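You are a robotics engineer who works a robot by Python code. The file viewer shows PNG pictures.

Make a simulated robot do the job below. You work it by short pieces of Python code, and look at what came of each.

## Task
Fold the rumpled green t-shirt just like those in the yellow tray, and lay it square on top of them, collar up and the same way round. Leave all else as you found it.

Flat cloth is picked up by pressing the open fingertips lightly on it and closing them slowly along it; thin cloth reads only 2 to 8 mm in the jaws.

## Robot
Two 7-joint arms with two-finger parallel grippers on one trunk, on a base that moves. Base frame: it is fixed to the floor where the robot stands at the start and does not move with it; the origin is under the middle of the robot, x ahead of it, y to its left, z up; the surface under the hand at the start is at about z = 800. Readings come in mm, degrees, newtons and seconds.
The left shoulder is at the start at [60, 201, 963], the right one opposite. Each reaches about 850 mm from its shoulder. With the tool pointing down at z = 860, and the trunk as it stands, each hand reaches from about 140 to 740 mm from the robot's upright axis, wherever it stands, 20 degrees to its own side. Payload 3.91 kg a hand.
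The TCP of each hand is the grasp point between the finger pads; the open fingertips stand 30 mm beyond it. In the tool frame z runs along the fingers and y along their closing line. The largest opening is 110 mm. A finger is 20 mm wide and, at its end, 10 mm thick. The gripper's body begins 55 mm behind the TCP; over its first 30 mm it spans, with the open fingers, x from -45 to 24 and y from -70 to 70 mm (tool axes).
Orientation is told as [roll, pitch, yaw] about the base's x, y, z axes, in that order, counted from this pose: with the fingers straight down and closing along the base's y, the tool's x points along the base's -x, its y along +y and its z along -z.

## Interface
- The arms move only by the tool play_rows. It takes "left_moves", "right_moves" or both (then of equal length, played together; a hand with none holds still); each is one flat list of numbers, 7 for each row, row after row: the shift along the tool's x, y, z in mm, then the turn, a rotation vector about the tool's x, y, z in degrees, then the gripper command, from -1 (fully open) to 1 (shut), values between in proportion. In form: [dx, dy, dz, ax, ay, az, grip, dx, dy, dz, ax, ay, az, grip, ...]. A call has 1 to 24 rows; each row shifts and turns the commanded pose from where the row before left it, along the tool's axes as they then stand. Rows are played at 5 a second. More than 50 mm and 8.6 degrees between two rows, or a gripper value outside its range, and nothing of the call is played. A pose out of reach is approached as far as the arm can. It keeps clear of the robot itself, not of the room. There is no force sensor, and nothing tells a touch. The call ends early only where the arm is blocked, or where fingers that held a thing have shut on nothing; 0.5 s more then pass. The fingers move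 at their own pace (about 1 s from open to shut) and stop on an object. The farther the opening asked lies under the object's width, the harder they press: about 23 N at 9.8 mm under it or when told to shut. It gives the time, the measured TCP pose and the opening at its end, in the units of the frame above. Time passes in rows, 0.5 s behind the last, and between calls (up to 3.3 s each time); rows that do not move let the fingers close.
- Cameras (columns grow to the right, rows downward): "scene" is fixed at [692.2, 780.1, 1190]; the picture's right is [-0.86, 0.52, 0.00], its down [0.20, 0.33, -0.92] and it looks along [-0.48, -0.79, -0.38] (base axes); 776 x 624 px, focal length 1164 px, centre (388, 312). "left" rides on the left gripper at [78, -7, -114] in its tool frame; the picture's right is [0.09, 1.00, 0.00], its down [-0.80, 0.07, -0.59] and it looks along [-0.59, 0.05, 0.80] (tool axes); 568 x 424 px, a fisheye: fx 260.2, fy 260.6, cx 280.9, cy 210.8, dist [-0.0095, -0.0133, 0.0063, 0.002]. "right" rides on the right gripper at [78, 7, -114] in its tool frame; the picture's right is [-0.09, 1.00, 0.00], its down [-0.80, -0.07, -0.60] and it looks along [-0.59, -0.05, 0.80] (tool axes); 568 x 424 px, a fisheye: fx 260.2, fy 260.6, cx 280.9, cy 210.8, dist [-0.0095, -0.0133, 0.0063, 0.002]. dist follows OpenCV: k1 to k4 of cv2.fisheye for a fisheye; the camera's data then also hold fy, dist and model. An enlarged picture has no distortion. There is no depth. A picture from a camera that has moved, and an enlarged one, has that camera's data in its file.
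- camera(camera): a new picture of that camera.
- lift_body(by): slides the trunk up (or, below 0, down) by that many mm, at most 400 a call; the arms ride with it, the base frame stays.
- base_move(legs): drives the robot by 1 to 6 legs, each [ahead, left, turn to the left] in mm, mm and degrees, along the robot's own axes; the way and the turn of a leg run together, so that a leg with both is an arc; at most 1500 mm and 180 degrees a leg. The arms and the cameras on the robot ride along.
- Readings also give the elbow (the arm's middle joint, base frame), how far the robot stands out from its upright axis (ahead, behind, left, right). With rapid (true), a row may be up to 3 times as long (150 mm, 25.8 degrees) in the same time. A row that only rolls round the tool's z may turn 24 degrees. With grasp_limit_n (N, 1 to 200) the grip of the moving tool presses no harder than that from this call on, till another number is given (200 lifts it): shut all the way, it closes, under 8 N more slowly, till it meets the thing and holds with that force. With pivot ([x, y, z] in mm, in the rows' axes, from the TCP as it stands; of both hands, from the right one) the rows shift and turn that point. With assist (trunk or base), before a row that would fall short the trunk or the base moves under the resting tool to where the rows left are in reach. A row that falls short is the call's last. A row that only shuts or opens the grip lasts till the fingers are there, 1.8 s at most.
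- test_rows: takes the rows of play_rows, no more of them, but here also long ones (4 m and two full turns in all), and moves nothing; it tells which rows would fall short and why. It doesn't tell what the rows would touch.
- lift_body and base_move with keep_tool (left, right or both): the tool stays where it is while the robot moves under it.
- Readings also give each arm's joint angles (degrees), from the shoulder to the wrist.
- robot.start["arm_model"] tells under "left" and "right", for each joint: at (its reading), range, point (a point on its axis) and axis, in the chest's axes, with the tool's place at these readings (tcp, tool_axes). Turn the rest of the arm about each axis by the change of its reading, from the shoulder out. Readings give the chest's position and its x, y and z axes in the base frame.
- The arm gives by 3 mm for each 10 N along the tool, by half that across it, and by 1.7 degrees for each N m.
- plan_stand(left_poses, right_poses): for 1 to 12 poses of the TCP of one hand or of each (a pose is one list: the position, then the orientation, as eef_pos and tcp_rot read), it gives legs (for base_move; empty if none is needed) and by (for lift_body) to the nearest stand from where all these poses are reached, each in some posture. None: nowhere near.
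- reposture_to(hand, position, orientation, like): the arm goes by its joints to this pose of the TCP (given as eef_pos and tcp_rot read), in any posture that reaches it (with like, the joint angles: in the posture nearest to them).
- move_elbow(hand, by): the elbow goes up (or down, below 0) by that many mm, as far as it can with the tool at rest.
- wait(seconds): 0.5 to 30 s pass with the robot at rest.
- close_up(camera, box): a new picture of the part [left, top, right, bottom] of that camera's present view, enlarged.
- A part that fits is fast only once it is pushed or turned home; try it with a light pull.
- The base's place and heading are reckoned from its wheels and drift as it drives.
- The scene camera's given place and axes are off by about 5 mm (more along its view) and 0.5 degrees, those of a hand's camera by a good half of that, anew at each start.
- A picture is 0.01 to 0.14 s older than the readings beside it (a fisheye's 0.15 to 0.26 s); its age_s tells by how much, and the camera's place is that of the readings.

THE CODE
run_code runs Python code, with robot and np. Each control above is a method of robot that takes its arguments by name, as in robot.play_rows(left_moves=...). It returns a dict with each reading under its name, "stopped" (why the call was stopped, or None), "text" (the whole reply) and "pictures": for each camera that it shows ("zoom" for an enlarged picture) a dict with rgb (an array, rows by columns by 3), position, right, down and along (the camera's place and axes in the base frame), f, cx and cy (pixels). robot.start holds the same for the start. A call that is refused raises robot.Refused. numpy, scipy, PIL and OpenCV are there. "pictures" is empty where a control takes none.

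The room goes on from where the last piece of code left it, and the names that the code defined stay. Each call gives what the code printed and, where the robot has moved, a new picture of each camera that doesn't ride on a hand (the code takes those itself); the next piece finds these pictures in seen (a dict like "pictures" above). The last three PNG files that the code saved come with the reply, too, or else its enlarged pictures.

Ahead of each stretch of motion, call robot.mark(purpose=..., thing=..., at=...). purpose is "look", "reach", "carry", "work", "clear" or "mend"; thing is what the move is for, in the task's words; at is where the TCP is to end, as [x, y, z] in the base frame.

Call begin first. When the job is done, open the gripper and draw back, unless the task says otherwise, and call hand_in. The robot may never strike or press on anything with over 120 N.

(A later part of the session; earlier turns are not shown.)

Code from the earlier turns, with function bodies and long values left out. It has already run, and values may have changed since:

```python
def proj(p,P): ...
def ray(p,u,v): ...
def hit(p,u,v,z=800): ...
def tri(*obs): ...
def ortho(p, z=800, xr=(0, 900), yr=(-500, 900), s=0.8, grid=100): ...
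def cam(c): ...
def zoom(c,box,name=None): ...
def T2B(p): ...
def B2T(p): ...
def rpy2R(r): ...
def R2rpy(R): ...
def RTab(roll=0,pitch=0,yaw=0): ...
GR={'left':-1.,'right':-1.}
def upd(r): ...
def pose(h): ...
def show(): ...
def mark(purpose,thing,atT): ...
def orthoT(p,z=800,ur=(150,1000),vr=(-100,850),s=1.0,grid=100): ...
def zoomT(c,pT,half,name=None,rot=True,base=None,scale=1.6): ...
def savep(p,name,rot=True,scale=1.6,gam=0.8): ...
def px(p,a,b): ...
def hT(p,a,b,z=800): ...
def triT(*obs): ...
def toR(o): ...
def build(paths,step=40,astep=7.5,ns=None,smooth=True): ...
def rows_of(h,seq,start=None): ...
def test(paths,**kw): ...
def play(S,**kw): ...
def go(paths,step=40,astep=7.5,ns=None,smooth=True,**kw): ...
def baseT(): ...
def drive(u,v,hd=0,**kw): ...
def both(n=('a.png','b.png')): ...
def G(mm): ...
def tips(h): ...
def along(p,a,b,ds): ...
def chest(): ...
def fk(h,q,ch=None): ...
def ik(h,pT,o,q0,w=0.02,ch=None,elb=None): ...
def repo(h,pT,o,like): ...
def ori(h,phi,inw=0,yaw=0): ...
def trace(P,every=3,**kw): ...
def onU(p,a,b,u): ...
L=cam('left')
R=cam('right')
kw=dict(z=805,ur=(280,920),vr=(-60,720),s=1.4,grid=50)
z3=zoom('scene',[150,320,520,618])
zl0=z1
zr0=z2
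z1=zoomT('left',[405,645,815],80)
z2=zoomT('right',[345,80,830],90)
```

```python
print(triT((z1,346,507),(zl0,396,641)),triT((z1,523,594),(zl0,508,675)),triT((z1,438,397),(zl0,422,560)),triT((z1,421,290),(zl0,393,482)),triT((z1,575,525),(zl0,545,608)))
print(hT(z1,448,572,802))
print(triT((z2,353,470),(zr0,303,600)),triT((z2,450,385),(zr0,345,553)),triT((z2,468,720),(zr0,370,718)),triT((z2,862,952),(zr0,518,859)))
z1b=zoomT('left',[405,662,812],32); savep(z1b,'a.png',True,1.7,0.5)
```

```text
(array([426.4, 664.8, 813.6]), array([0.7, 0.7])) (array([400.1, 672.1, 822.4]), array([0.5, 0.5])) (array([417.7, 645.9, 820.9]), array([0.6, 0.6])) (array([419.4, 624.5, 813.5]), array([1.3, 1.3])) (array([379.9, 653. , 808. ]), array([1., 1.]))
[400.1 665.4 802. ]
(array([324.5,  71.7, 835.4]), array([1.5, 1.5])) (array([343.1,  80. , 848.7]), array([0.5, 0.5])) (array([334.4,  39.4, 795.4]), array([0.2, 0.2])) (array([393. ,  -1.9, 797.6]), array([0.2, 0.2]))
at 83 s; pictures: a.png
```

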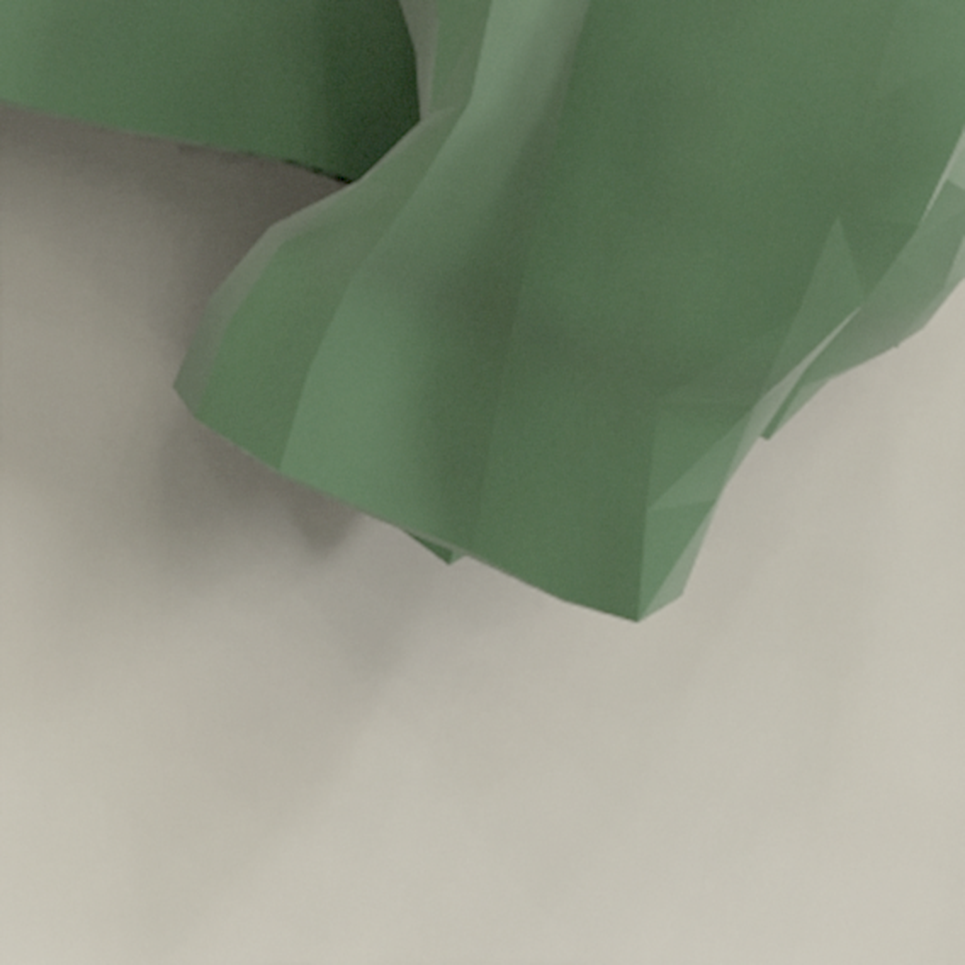

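```python
mark('mend','near corners of the green t-shirt',[426,658,840])
go({'left':[([456,658,848],ori('left',-42,0),G(30)),([448,658,840],None,None),([425,658,840],None,None)],
    'right':[([335,70,880],ori('right',0,0),G(36)),([333,71,868],None,None),([333,71,848],None,None)]},step=[22,12,11])
z1=zoomT('left',[410,655,815],80); savep(z1,'a.png',True,1.4,0.6)
go({'left':[([426,658,838],None,1)],'right':[(None,None,1)]},ns=[2]); upd(robot.wait(seconds=0.5)); show()
z1=zoomT('left',[410,655,815],80); savep(z1,'b.png',True,1.4,0.6)
z2=zoomT('right',[335,72,830],90); savep(z2,'c.png',True,1.4,0.6)
```

```text
left T [425.8 657.5 837.5] rpyT [-42.1   0.  -90.4] open 0.0 J [-4.6, 70.8, -40.3, 81.6, 7.4, 70.8, -111.5] elbT [ 426.  550. 1251.]
right T [333.6  70.6 848.2] rpyT [ 0.5  0.  90. ] open 2.7 J [-7.6, 47.1, -31.8, 135.5, -50.5, -4.2, -53.6] elbT [ 354.   83. 1365.]
baseT [ 44.3 332. ] 6.3 chest z 1137.4 out [580.0, 290.0, 430.0, 370.0] t 87.4 stopped None
at 87 s; pictures: scene, a.png, b.png, c.png
```

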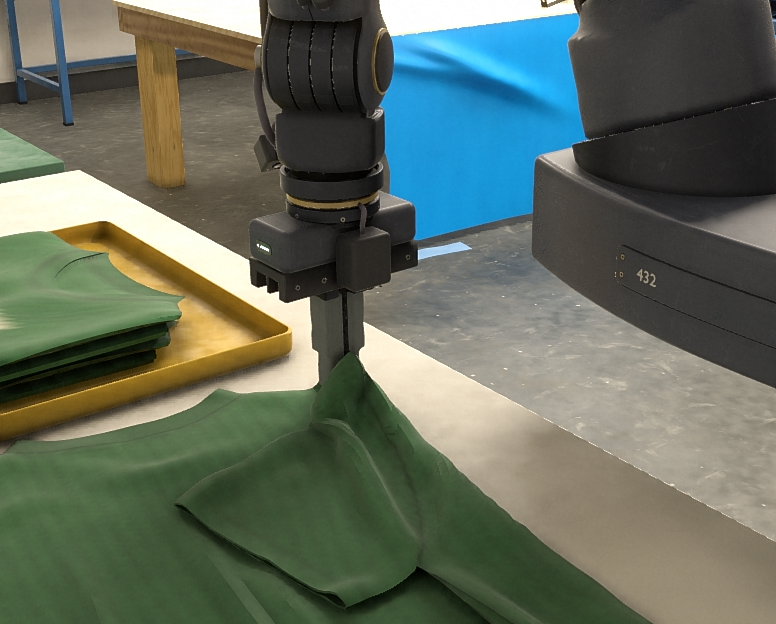

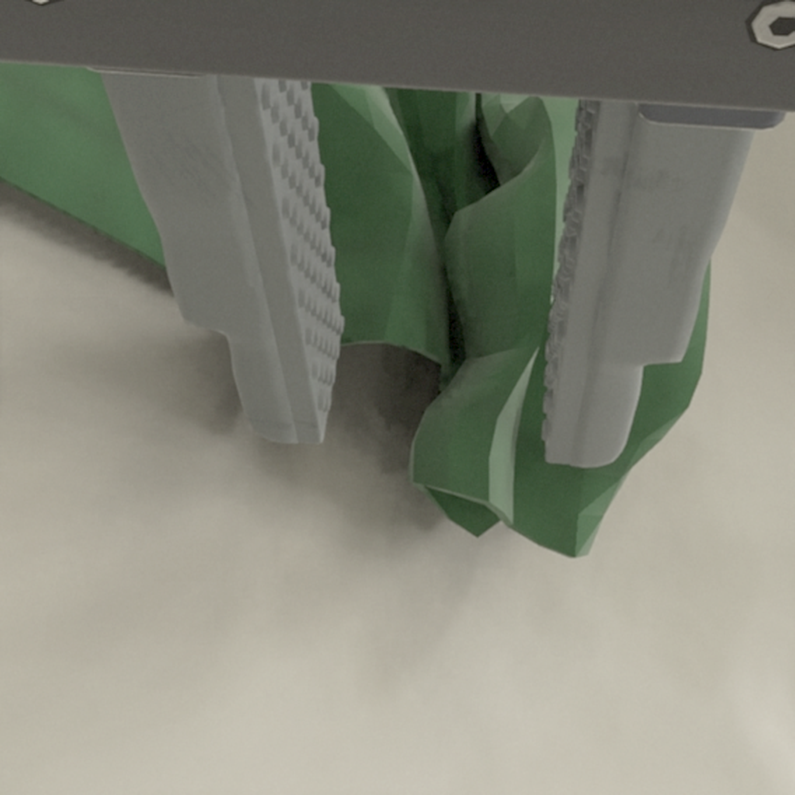

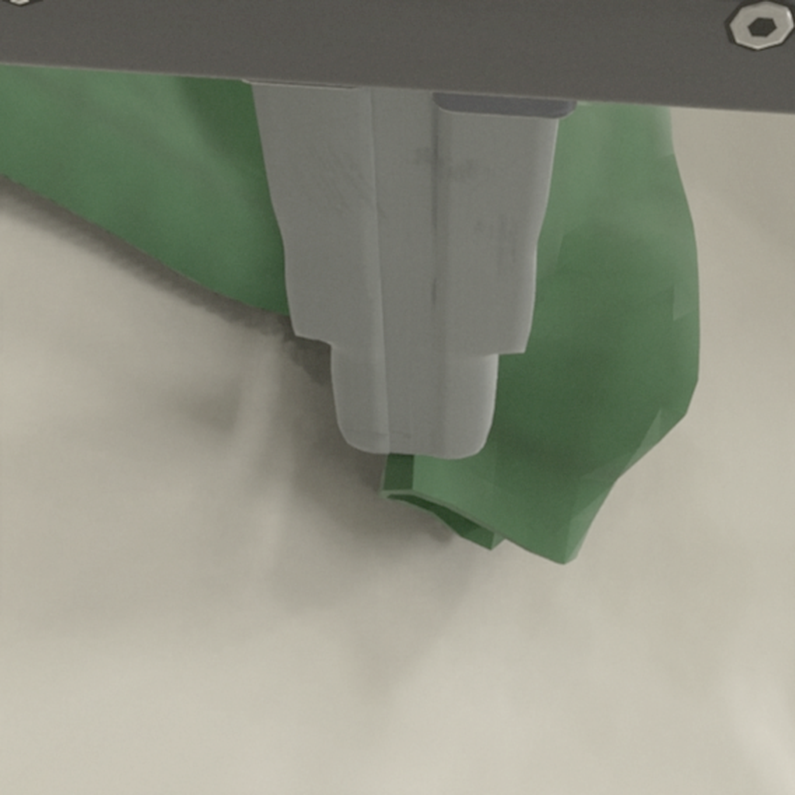

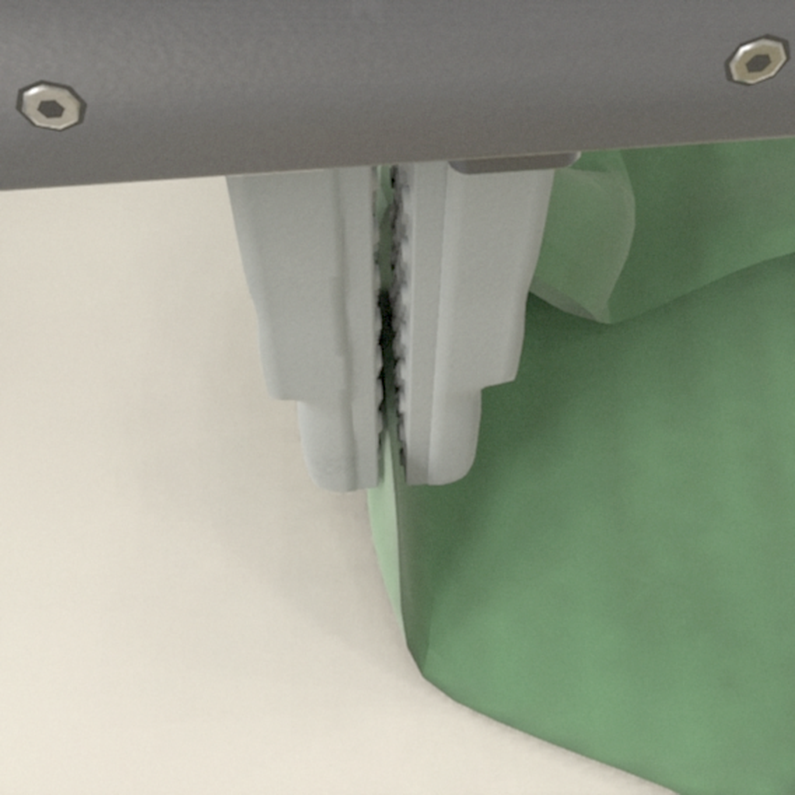

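```python
mark('mend','hem corner of the green t-shirt',[412,660,831])
go({'left':[([432,659,856],ori('left',-30,0),G(20)),([416,660,862],ori('left',-5,0),G(36))]},step=15); show()
za=z1
z1=zoomT('left',[405,660,810],60); savep(z1,'a.png',True,1.7,0.6)
```

```text
left T [416.2 660.2 862.5] rpyT [ -4.9  -0.2 -89.9] open 36.4 J [-4.7, 46.8, -36.1, 113.8, 13.3, 23.2, -122.6] elbT [ 352.  595. 1362.]
right T [333.4  70.8 848.3] rpyT [ 0.5  0.  90. ] open 2.7 J [-7.5, 47.2, -31.8, 135.4, -50.5, -4.2, -53.5] elbT [ 354.   83. 1365.]
baseT [ 44.3 332. ] 6.3 chest z 1137.8 out [440.0, 290.0, 430.0, 370.0] t 89.0 stopped None
at 89 s; pictures: scene, a.png
```

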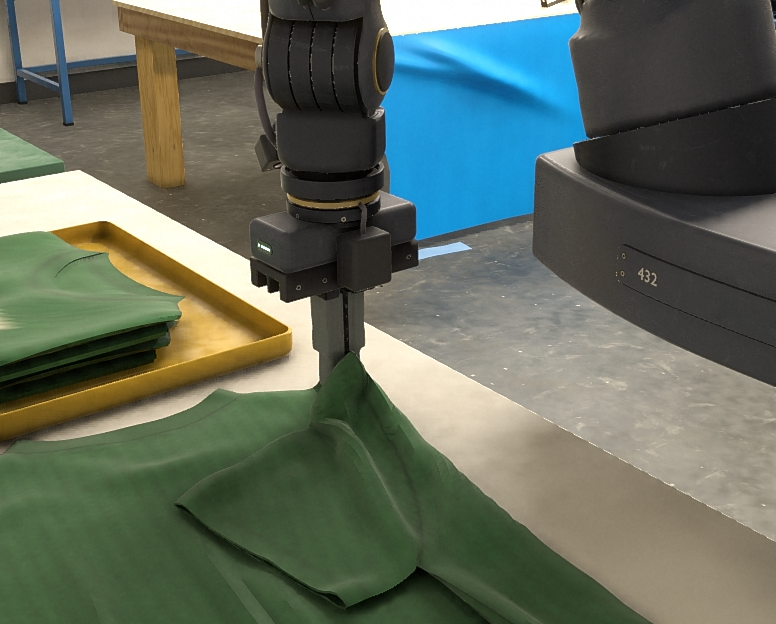

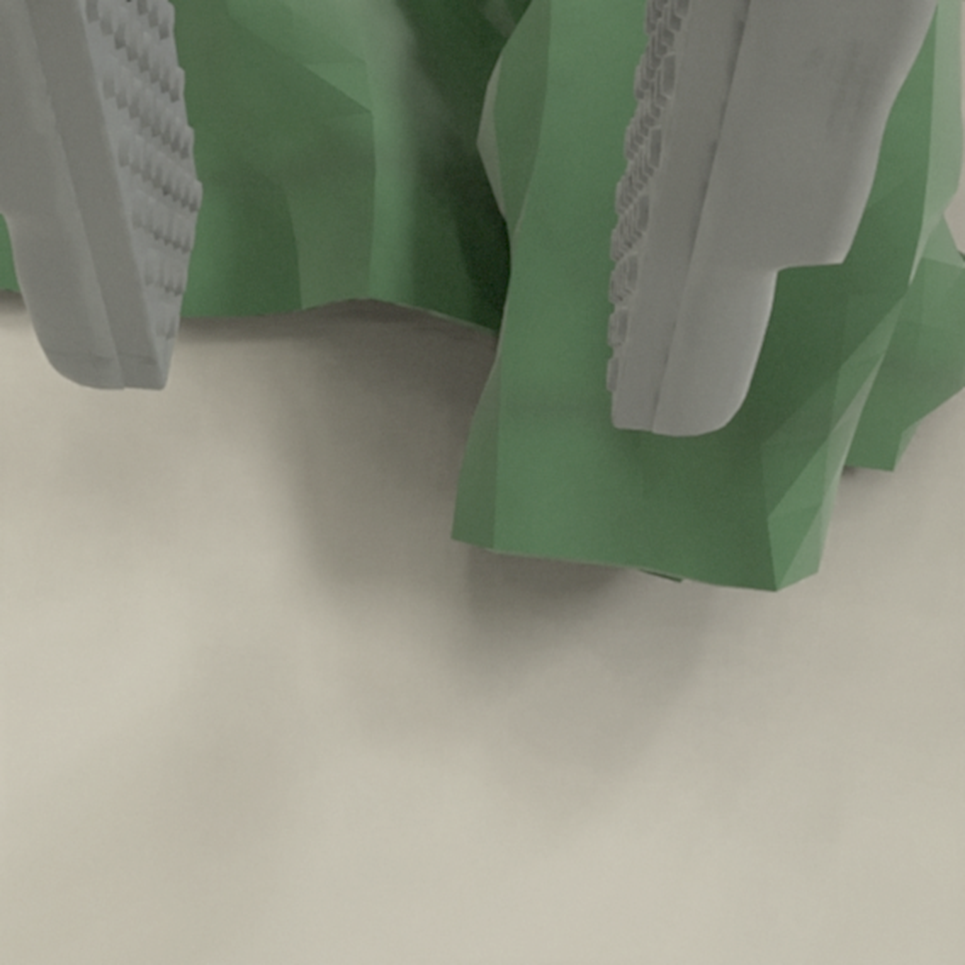

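```python
for z in(808,815,822): print(z,[hT(z1,a,b,z)[:2] for a,b in[(453,540),(777,590),(818,572),(680,580),(893,468),(497,335),(180,315)]])
```

```text
808 [array([406.4, 668.2]), array([376.3, 669.3]), array([372.3, 667.1]), array([385.3, 669.4]), array([364.6, 655.6]), array([403.7, 646.4]), array([434.9, 648.4])]
815 [array([406.9, 671.1]), array([378. , 672.2]), array([374.3, 670.1]), array([386.7, 672.3]), array([366.8, 659.1]), array([404.3, 650.3]), array([434.3, 652.2])]
822 [array([407.4, 674.1]), array([379.8, 675.1]), array([376.2, 673.1]), array([388. , 675.2]), array([369.1, 662.6]), array([404.9, 654.1]), array([433.6, 656. ])]
at 89 s; pictures: none, as the robot has not moved
```

```python
go({'left':[([393,662,850],ori('left',0,0),G(46)),([392,662,831],None,None)]},step=[14,10])
go({'left':[([392,662,831.2],None,1)]},ns=[2]); upd(robot.wait(seconds=0.5)); show()
z1=zoomT('left',[392,660,810],70); savep(z1,'a.png',True,1.5,0.6)
```

```text
left T [390.6 661.6 834. ] rpyT [ -0.3  -0.1 -89.8] open 2.6 J [4.8, 47.0, -28.5, 119.8, 13.7, 9.0, -127.1] elbT [ 353.  634. 1348.]
right T [333.1  70.4 848. ] rpyT [ 0.5 -0.1 90. ] open 2.7 J [-7.4, 47.3, -31.6, 135.2, -50.5, -4.1, -53.5] elbT [ 355.   83. 1365.]
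baseT [ 44.3 332. ] 6.3 chest z 1137.9 out [400.0, 290.0, 430.0, 370.0] t 91.8 stopped None
at 92 s; pictures: scene, a.png
```

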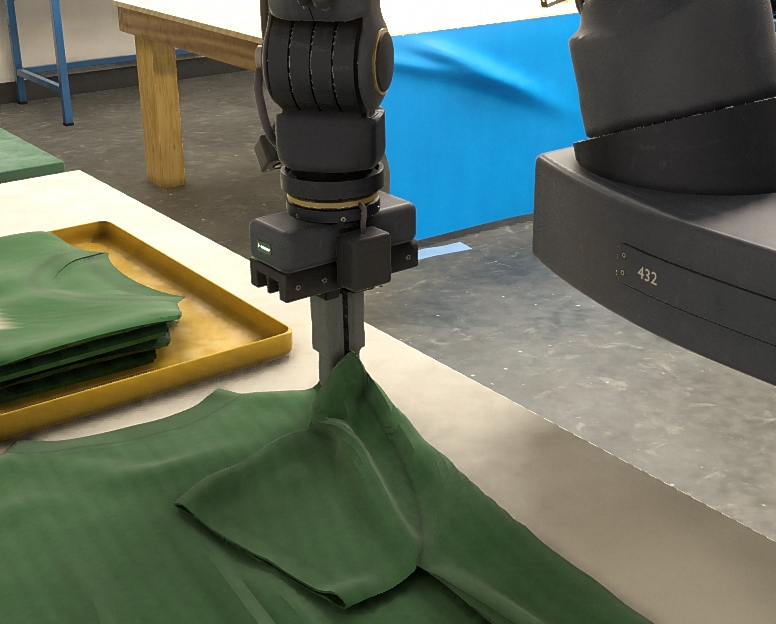

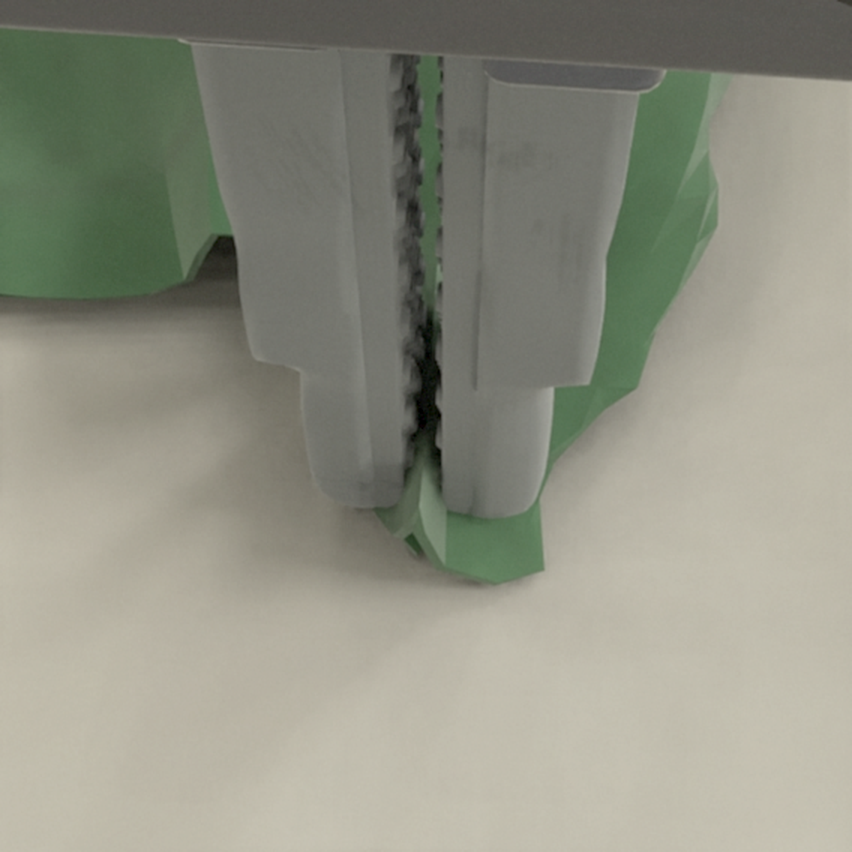

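```python
mark('mend','green t-shirt, laid again taut',[430,670,930])
go({'left':[([430,668,930],ori('left',8,-4))],'right':[([400,66,940],ori('right',10,0))]},step=20); show()
L,R=both()
z1=zoomT('left',[430,665,895],70); savep(z1,'c.png',True,1.5,0.6)
```

```text
left T [430.8 668.3 924.1] rpyT [  8.1   4.2 -89.6] open 2.6 J [-13.2, 34.8, -42.4, 121.9, 13.3, 14.2, -124.2] elbT [ 295.  588. 1414.]
right T [399.9  67.2 940.7] rpyT [-9.8  0.1 90. ] open 2.7 J [-1.2, 23.7, -16.1, 132.5, -47.5, 14.6, -59.2] elbT [ 244.   29. 1429.]
baseT [ 44.3 332. ] 6.3 chest z 1137.6 out [430.0, 290.0, 430.0, 370.0] t 93.5 stopped None
at 94 s; pictures: scene, a.png, b.png, c.png
```

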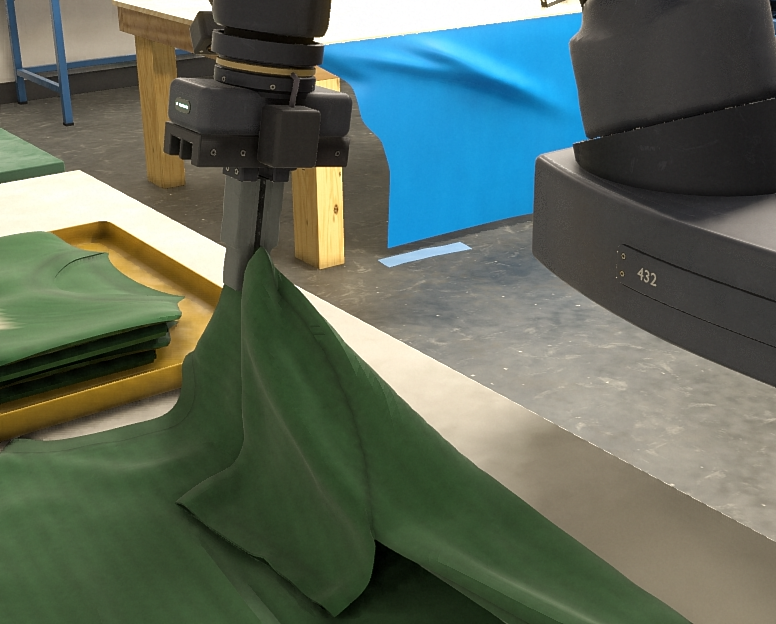

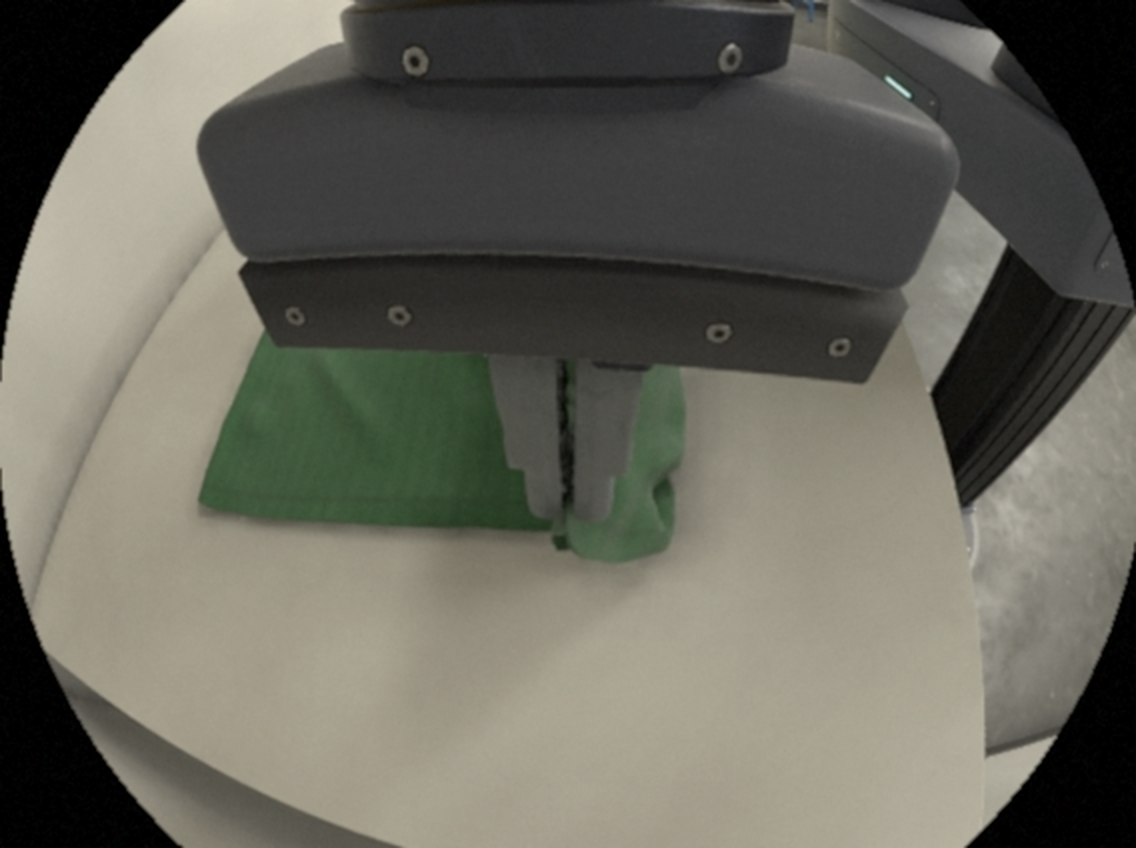

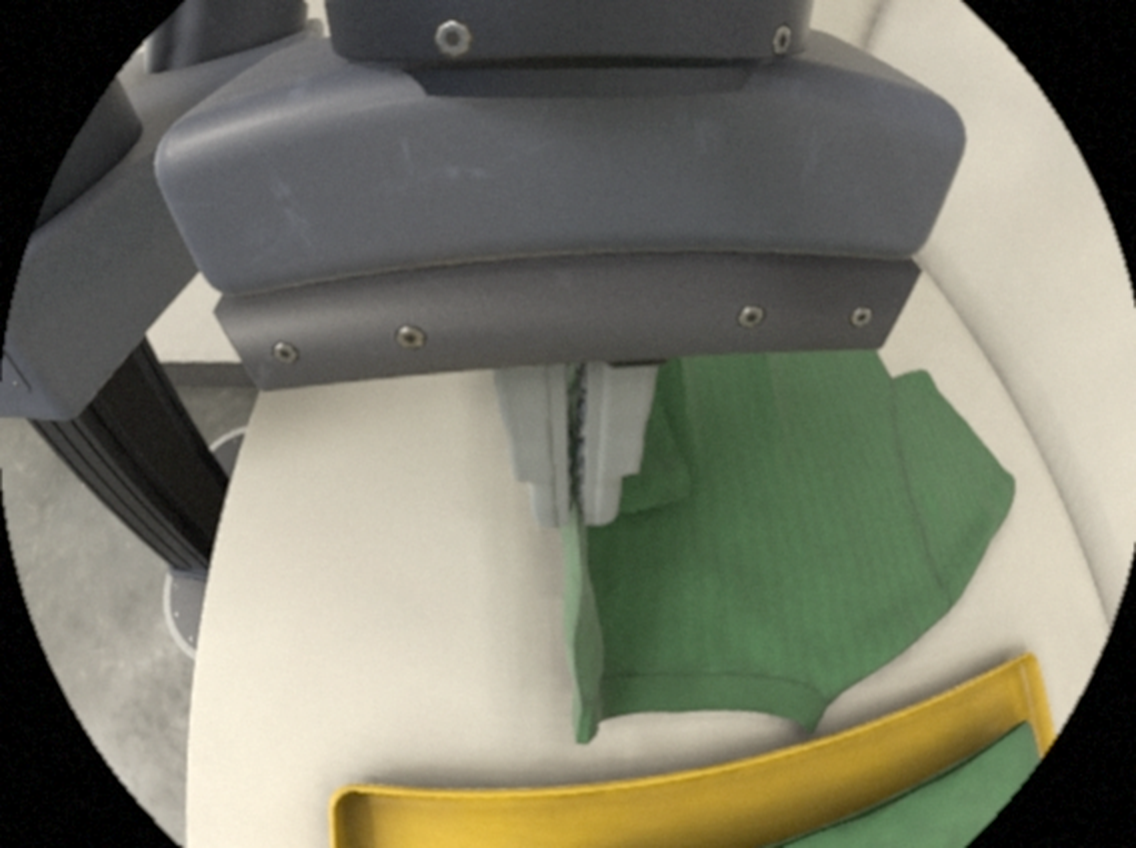

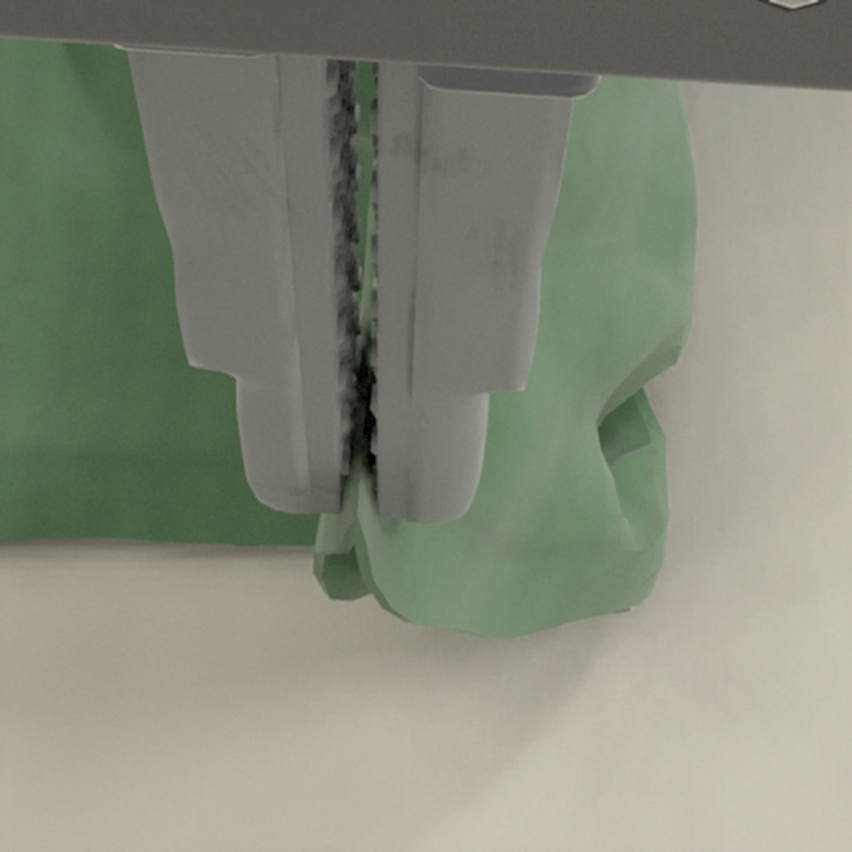

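```python
CMD={}
_play=play
def play(S,contact=(),**kw):
    n=len(next(iter(S.values()))); k=int(np.ceil(n/24)); cuts=np.linspace(0,n,k+1).round().astype(int)
    for j,(a,b) in enumerate(zip(cuts[:-1],cuts[1:])):
        rw={h:rows_of(h,S[h][a:b],CMD[h] if (h in contact or j>0) else None) for h in S}
        r=upd(robot.play_rows(**{h+'_moves':[float(x) for x in rw[h].ravel()] for h in S},**kw))
        for h in S: GR[h]=float(S[h][b-1][2]); CMD[h]=S[h][b-1][:2]
        err=max(np.linalg.norm(pose(h)[0]-S[h][b-1][0]) for h in S)
        if r['stopped'] or err>12:
            print('!!',err,r['text']); return False
    return True
P={'left':[([540,673,1060],ori('left',20,-3)),([815,676,1360],ori('left',78,-3))],
   'right':[([540,62,1035],ori('right',22,0)),([820,58,1320],ori('right',78,0))]}
trace(P,step=36); r=test(P)
```

```text
left
   [ 496.  671. 1006.] [ -23   28  -49  112   10   26 -119] 0.0 [ 255.  576. 1439.]
   [ 562.  673. 1086.] [ -27   25  -50  101   10   31 -116] 0.0 [ 234.  577. 1449.]
   [ 631.  674. 1162.] [ -26   24  -47   92   14   28 -117] 0.0 [ 228.  583. 1450.]
   [ 700.  675. 1236.] [ -21   26  -40   80   20   22 -120] 0.0 [ 244.  589. 1442.]
   [ 769.  676. 1310.] [ -13   31  -30   65   27   17 -125] 0.0 [ 277.  596. 1424.]
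   [ 815.  676. 1360.] [  -8   37  -24   51   30   15 -127] 0.0 [ 309.  600. 1401.]
right
   [486.  64. 996.] [  2  21  -7 120 -38  23 -68] 0.0 [ 231.   18. 1432.]
   [ 565.   61. 1056.] [  2  21  -3 108 -35  26 -71] 0.0 [ 232.   18. 1432.]
   [ 638.   60. 1125.] [  0  22  -3  98 -37  21 -70] 0.0 [ 234.   22. 1432.]
   [ 706.   59. 1198.] [ -2  24  -4  87 -39  15 -68] 0.0 [ 249.   29. 1428.]
   [ 774.   59. 1272.] [ -3  30  -4  73 -40   9 -67] 0.0 [ 279.   39. 1415.]
   [ 820.   58. 1320.] [ -2  36  -3  60 -40   6 -68] 0.0 [ 309.   45. 1396.]
16 rows; every row is in reach
at 94 s; pictures: scene
```

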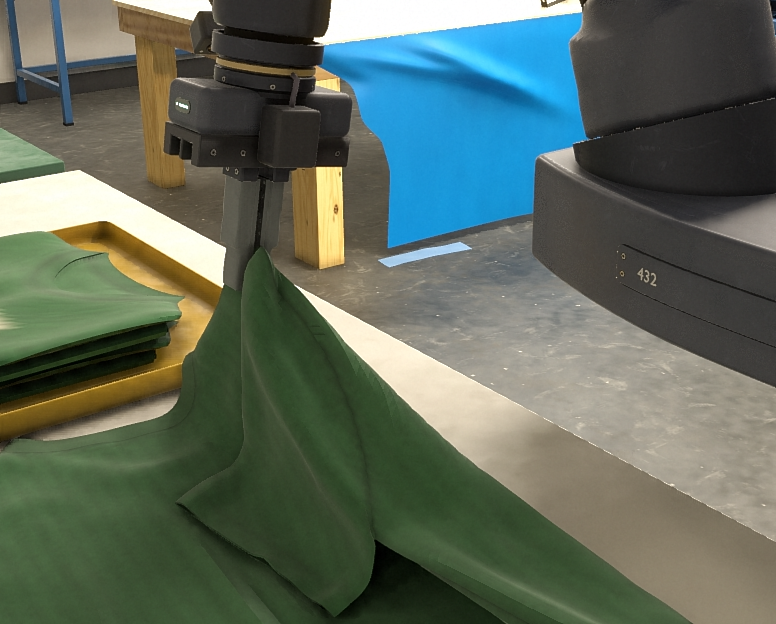

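```python
P={'left':[([540,673,1060],ori('left',18,-3)),([810,676,1365],ori('left',70,-3))],
   'right':[([540,62,1035],ori('right',18,0)),([815,58,1325],ori('right',70,0))]}
mark('mend','green t-shirt, laid again taut',[810,676,1365])
go(P,step=36); upd(robot.wait(seconds=1)); show()
L,R=both()
```

```text
left T [ 808.4  676.3 1365.8] rpyT [ 70.3   1.  -87.2] open 2.4 J [-12.4, 38.6, -35.5, 44.7, 26.7, 28.9, -117.2] elbT [ 313.  583. 1401.]
right T [ 812.8   58.3 1326.9] rpyT [-70.3   0.   90.2] open 2.7 J [1.1, 35.5, 6.2, 55.5, -34.8, 20.5, -78.2] elbT [ 305.   34. 1395.]
baseT [ 44.3 332. ] 6.3 chest z 1137.2 out [800.0, 290.0, 440.0, 380.0] t 98.8 stopped None
at 99 s; pictures: scene, a.png, b.png
```

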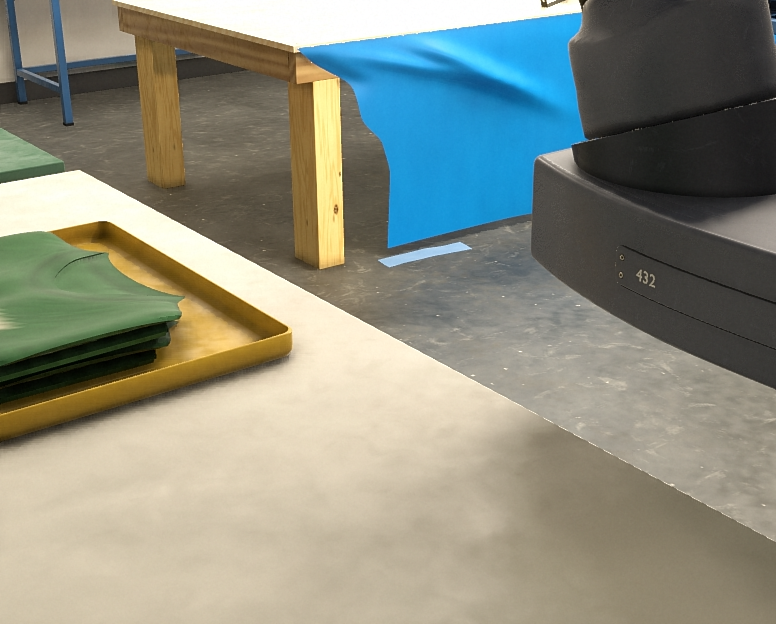

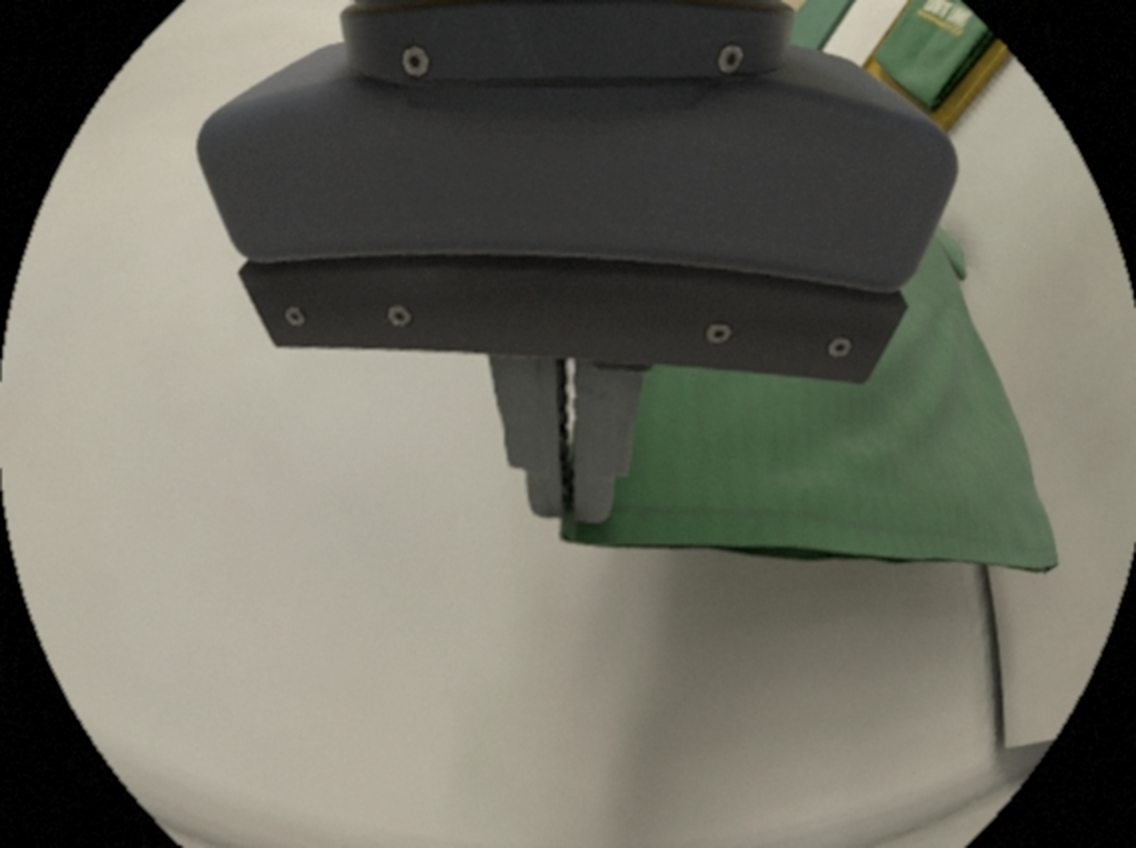

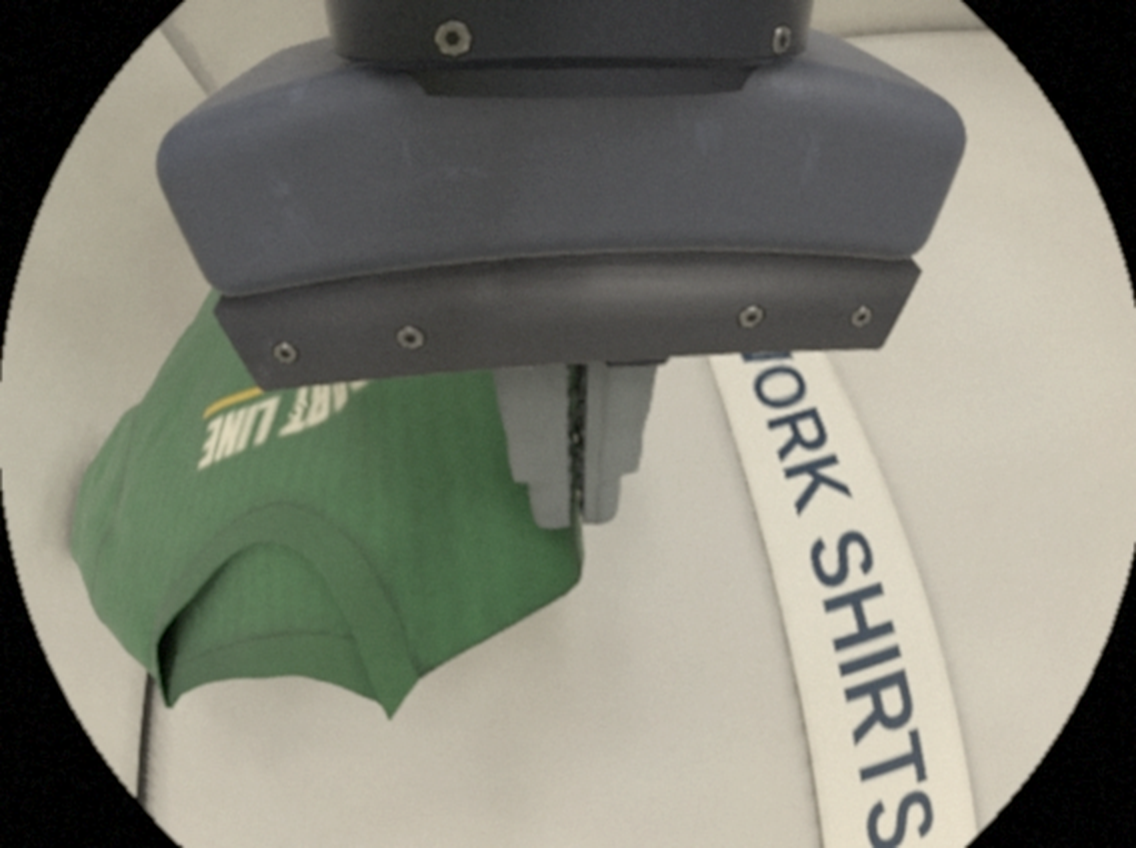

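```python
P={'left':[([530,675,1075],ori('left',18,-3)),([385,675,925],ori('left',2,-3)),([314,675,862],ori('left',-3,-3))],
   'right':[([548,60,1045],ori('right',18,0)),([410,60,903],ori('right',3,0)),([345,60,846],ori('right',-3,0))]}
trace(P,step=30); r=test(P,step=30)
if 'every row' in r['text']:
    mark('mend','green t-shirt, laid again taut',[314,675,862])
    go(P,step=[32,30,22]); show()
    L=cam('left');R=cam('right');S=cam('scene')
    kw=dict(z=804,ur=(200,960),vr=(-80,760),s=1.2,grid=50)
    orthoT(L,**kw).save('a.png');orthoT(R,**kw).save('b.png');orthoT(S,**kw).save('c.png')
```

```text
left
   [ 749.  676. 1304.] [ -19   31  -40   63   22   30 -117] 0.0 [ 274.  580. 1429.]
   [ 690.  676. 1242.] [ -24   26  -45   77   16   32 -116] 0.0 [ 245.  580. 1444.]
   [ 630.  675. 1180.] [ -28   23  -49   88   11   34 -114] 0.0 [ 228.  580. 1451.]
   [ 570.  675. 1117.] [ -30   23  -52   98    7   36 -113] 0.0 [ 223.  578. 1453.]
   [ 509.  675. 1053.] [ -29   24  -53  107    6   35 -115] 0.0 [ 230.  577. 1450.]
   [446. 675. 986.] [ -23   27  -51  118    7   27 -119] 0.0 [ 250.  582. 1441.]
   [385. 675. 925.] [ -13   32  -45  125    8   18 -124] 0.0 [ 286.  594. 1419.]
   [332. 675. 877.] [  -1   37  -38  131    9    8 -128] 0.0 [ 315.  623. 1390.]
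   [314. 675. 862.] [   3   40  -36  133    9    4 -129] 0.0 [ 325.  635. 1377.]
right
   [ 756.   59. 1267.] [  1  29   4  71 -35  24 -76] 0.0 [ 273.   26. 1414.]
   [ 700.   59. 1206.] [  2  24   3  82 -34  28 -75] 0.0 [ 249.   21. 1425.]
   [ 643.   60. 1146.] [  3  22   3  92 -33  32 -75] 0.0 [ 236.   17. 1430.]
   [ 586.   60. 1085.] [  4  21   2 100 -32  34 -75] 0.0 [ 234.   14. 1429.]
   [ 528.   60. 1024.] [  6  23   0 109 -32  34 -74] 0.0 [ 241.   11. 1425.]
   [467.  60. 960.] [  6  26  -5 119 -37  26 -70] 0.0 [ 259.   12. 1416.]
   [410.  60. 903.] [  5  33 -12 125 -42  19 -65] 0.0 [ 293.   18. 1398.]
   [361.  60. 860.] [  2  41 -20 130 -46   9 -61] 0.0 [ 332.   37. 1374.]
   [345.  60. 846.] [  1  44 -24 131 -47   5 -60] 0.0 [ 348.   46. 1362.]
25 rows; every row is in reach
left T [312.7 674.3 863.8] rpyT [ -3.1   3.  -90.2] open 2.4 J [2.7, 39.5, -36.1, 133.1, 10.2, 3.9, -130.1] elbT [ 322.  634. 1380.]
right T [344.2  61.  847. ] rpyT [ 2.7  0.1 89.9] open 2.7 J [-0.2, 44.7, -24.5, 131.6, -46.6, 4.1, -60.1] elbT [ 346.   50. 1364.]
baseT [ 44.3 332. ] 6.3 chest z 1137.9 out [380.0, 290.0, 440.0, 380.0] t 106.9 stopped None
at 107 s; pictures: scene, a.png, b.png, c.png
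```

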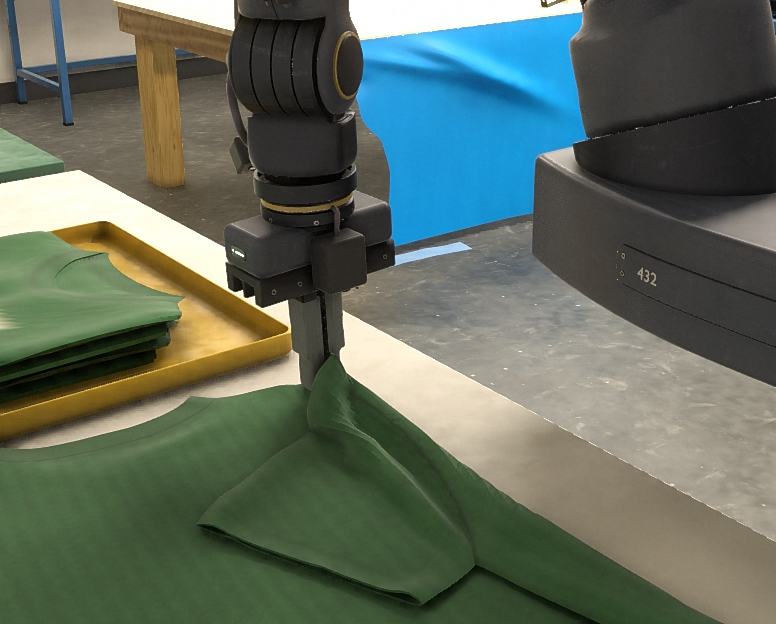

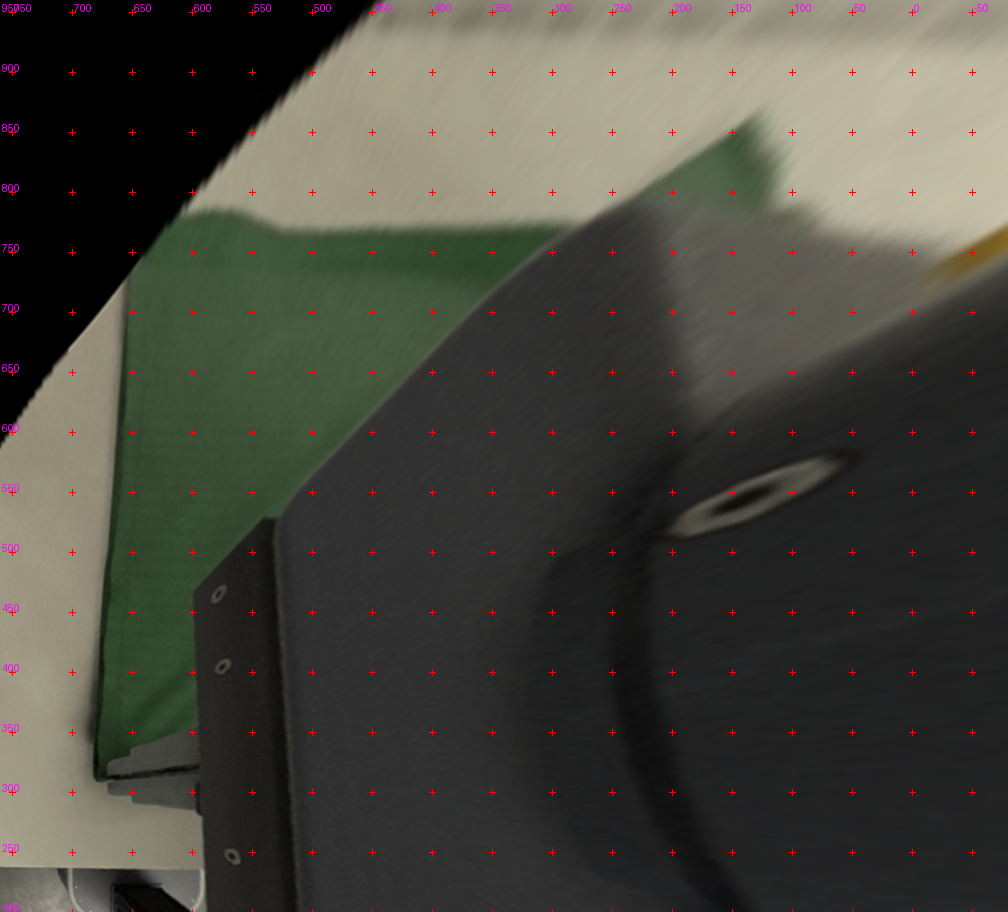

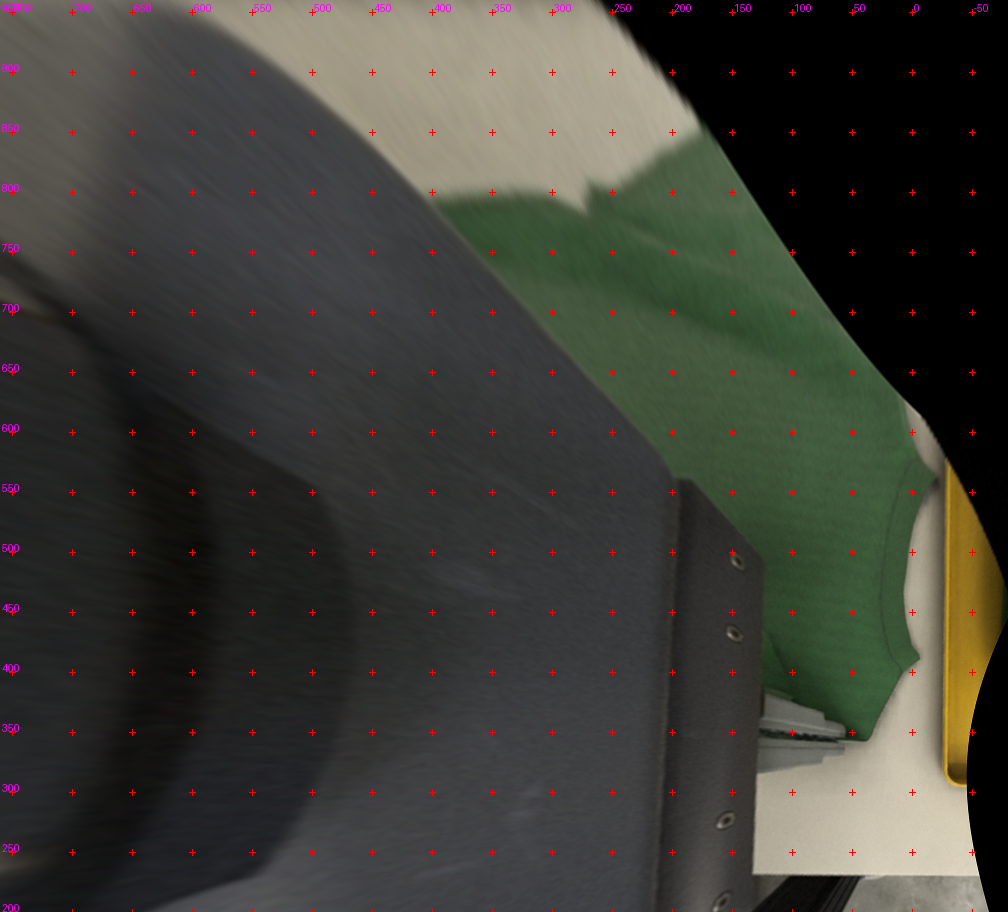

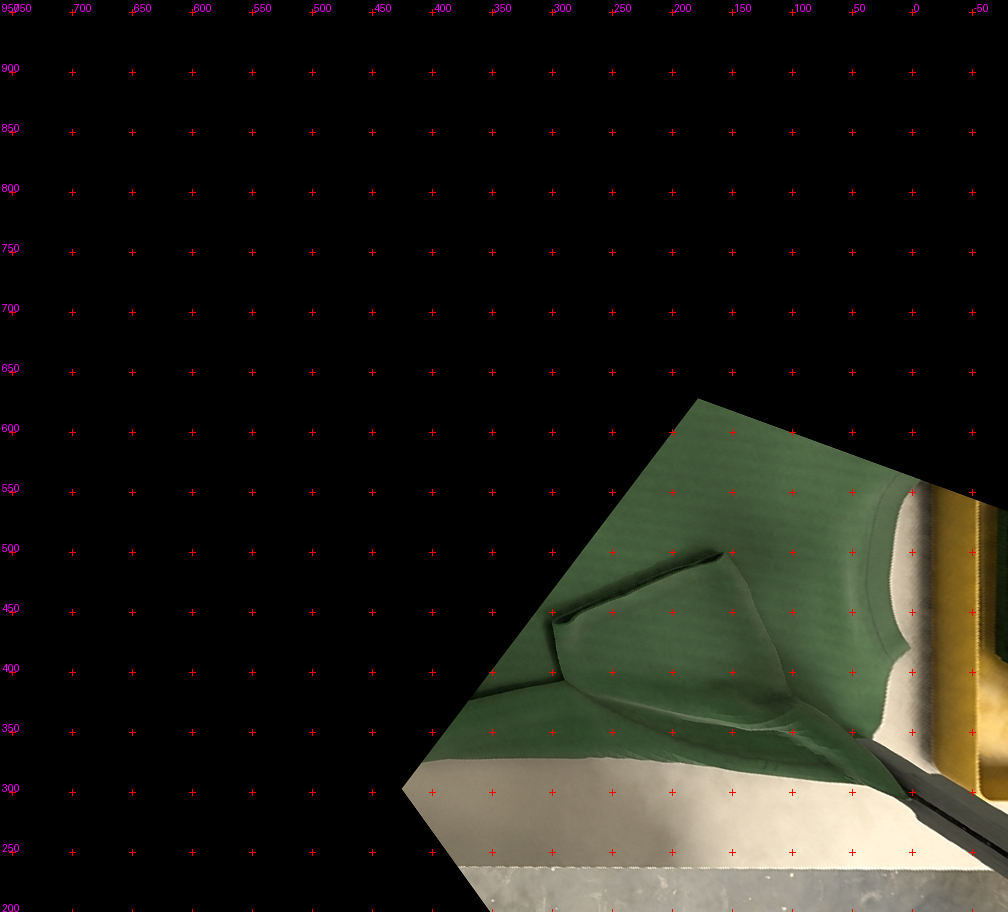

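```python
mark('reach','near sleeve of the green t-shirt',[485,190,835])
go({'right':[([346,60,849],None,G(22))]},ns=[2])
go({'right':[([352,62,900],None,G(24)),([480,150,1030],ori('right',0,0),G(36))]},step=[26,40]); show()
R=cam('right');S=cam('scene')
kw=dict(z=805,ur=(280,920),vr=(-60,450),s=1.6,grid=50)
orthoT(R,**kw).save('a.png')
z2=zoomT('right',[440,190,805],80); savep(z2,'b.png',True,1.7,0.6)
z3=zoom('scene',[170,330,520,612]); savep(z3,'c.png',False,1.4,0.55)
```

```text
left T [313.  674.4 864.2] rpyT [ -3.1   3.  -90.2] open 2.4 J [2.6, 39.4, -36.2, 133.0, 10.2, 4.0, -130.1] elbT [ 321.  633. 1380.]
right T [ 480.2  149.9 1029. ] rpyT [ 0.2 -0.3 89.8] open 36.7 J [-6.3, 26.3, 1.4, 107.9, -26.1, 51.6, -64.7] elbT [ 258.   43. 1428.]
baseT [ 44.3 332. ] 6.3 chest z 1137.9 out [490.0, 290.0, 440.0, 360.0] t 110.8 stopped None
at 111 s; pictures: scene, a.png, b.png, c.png
```

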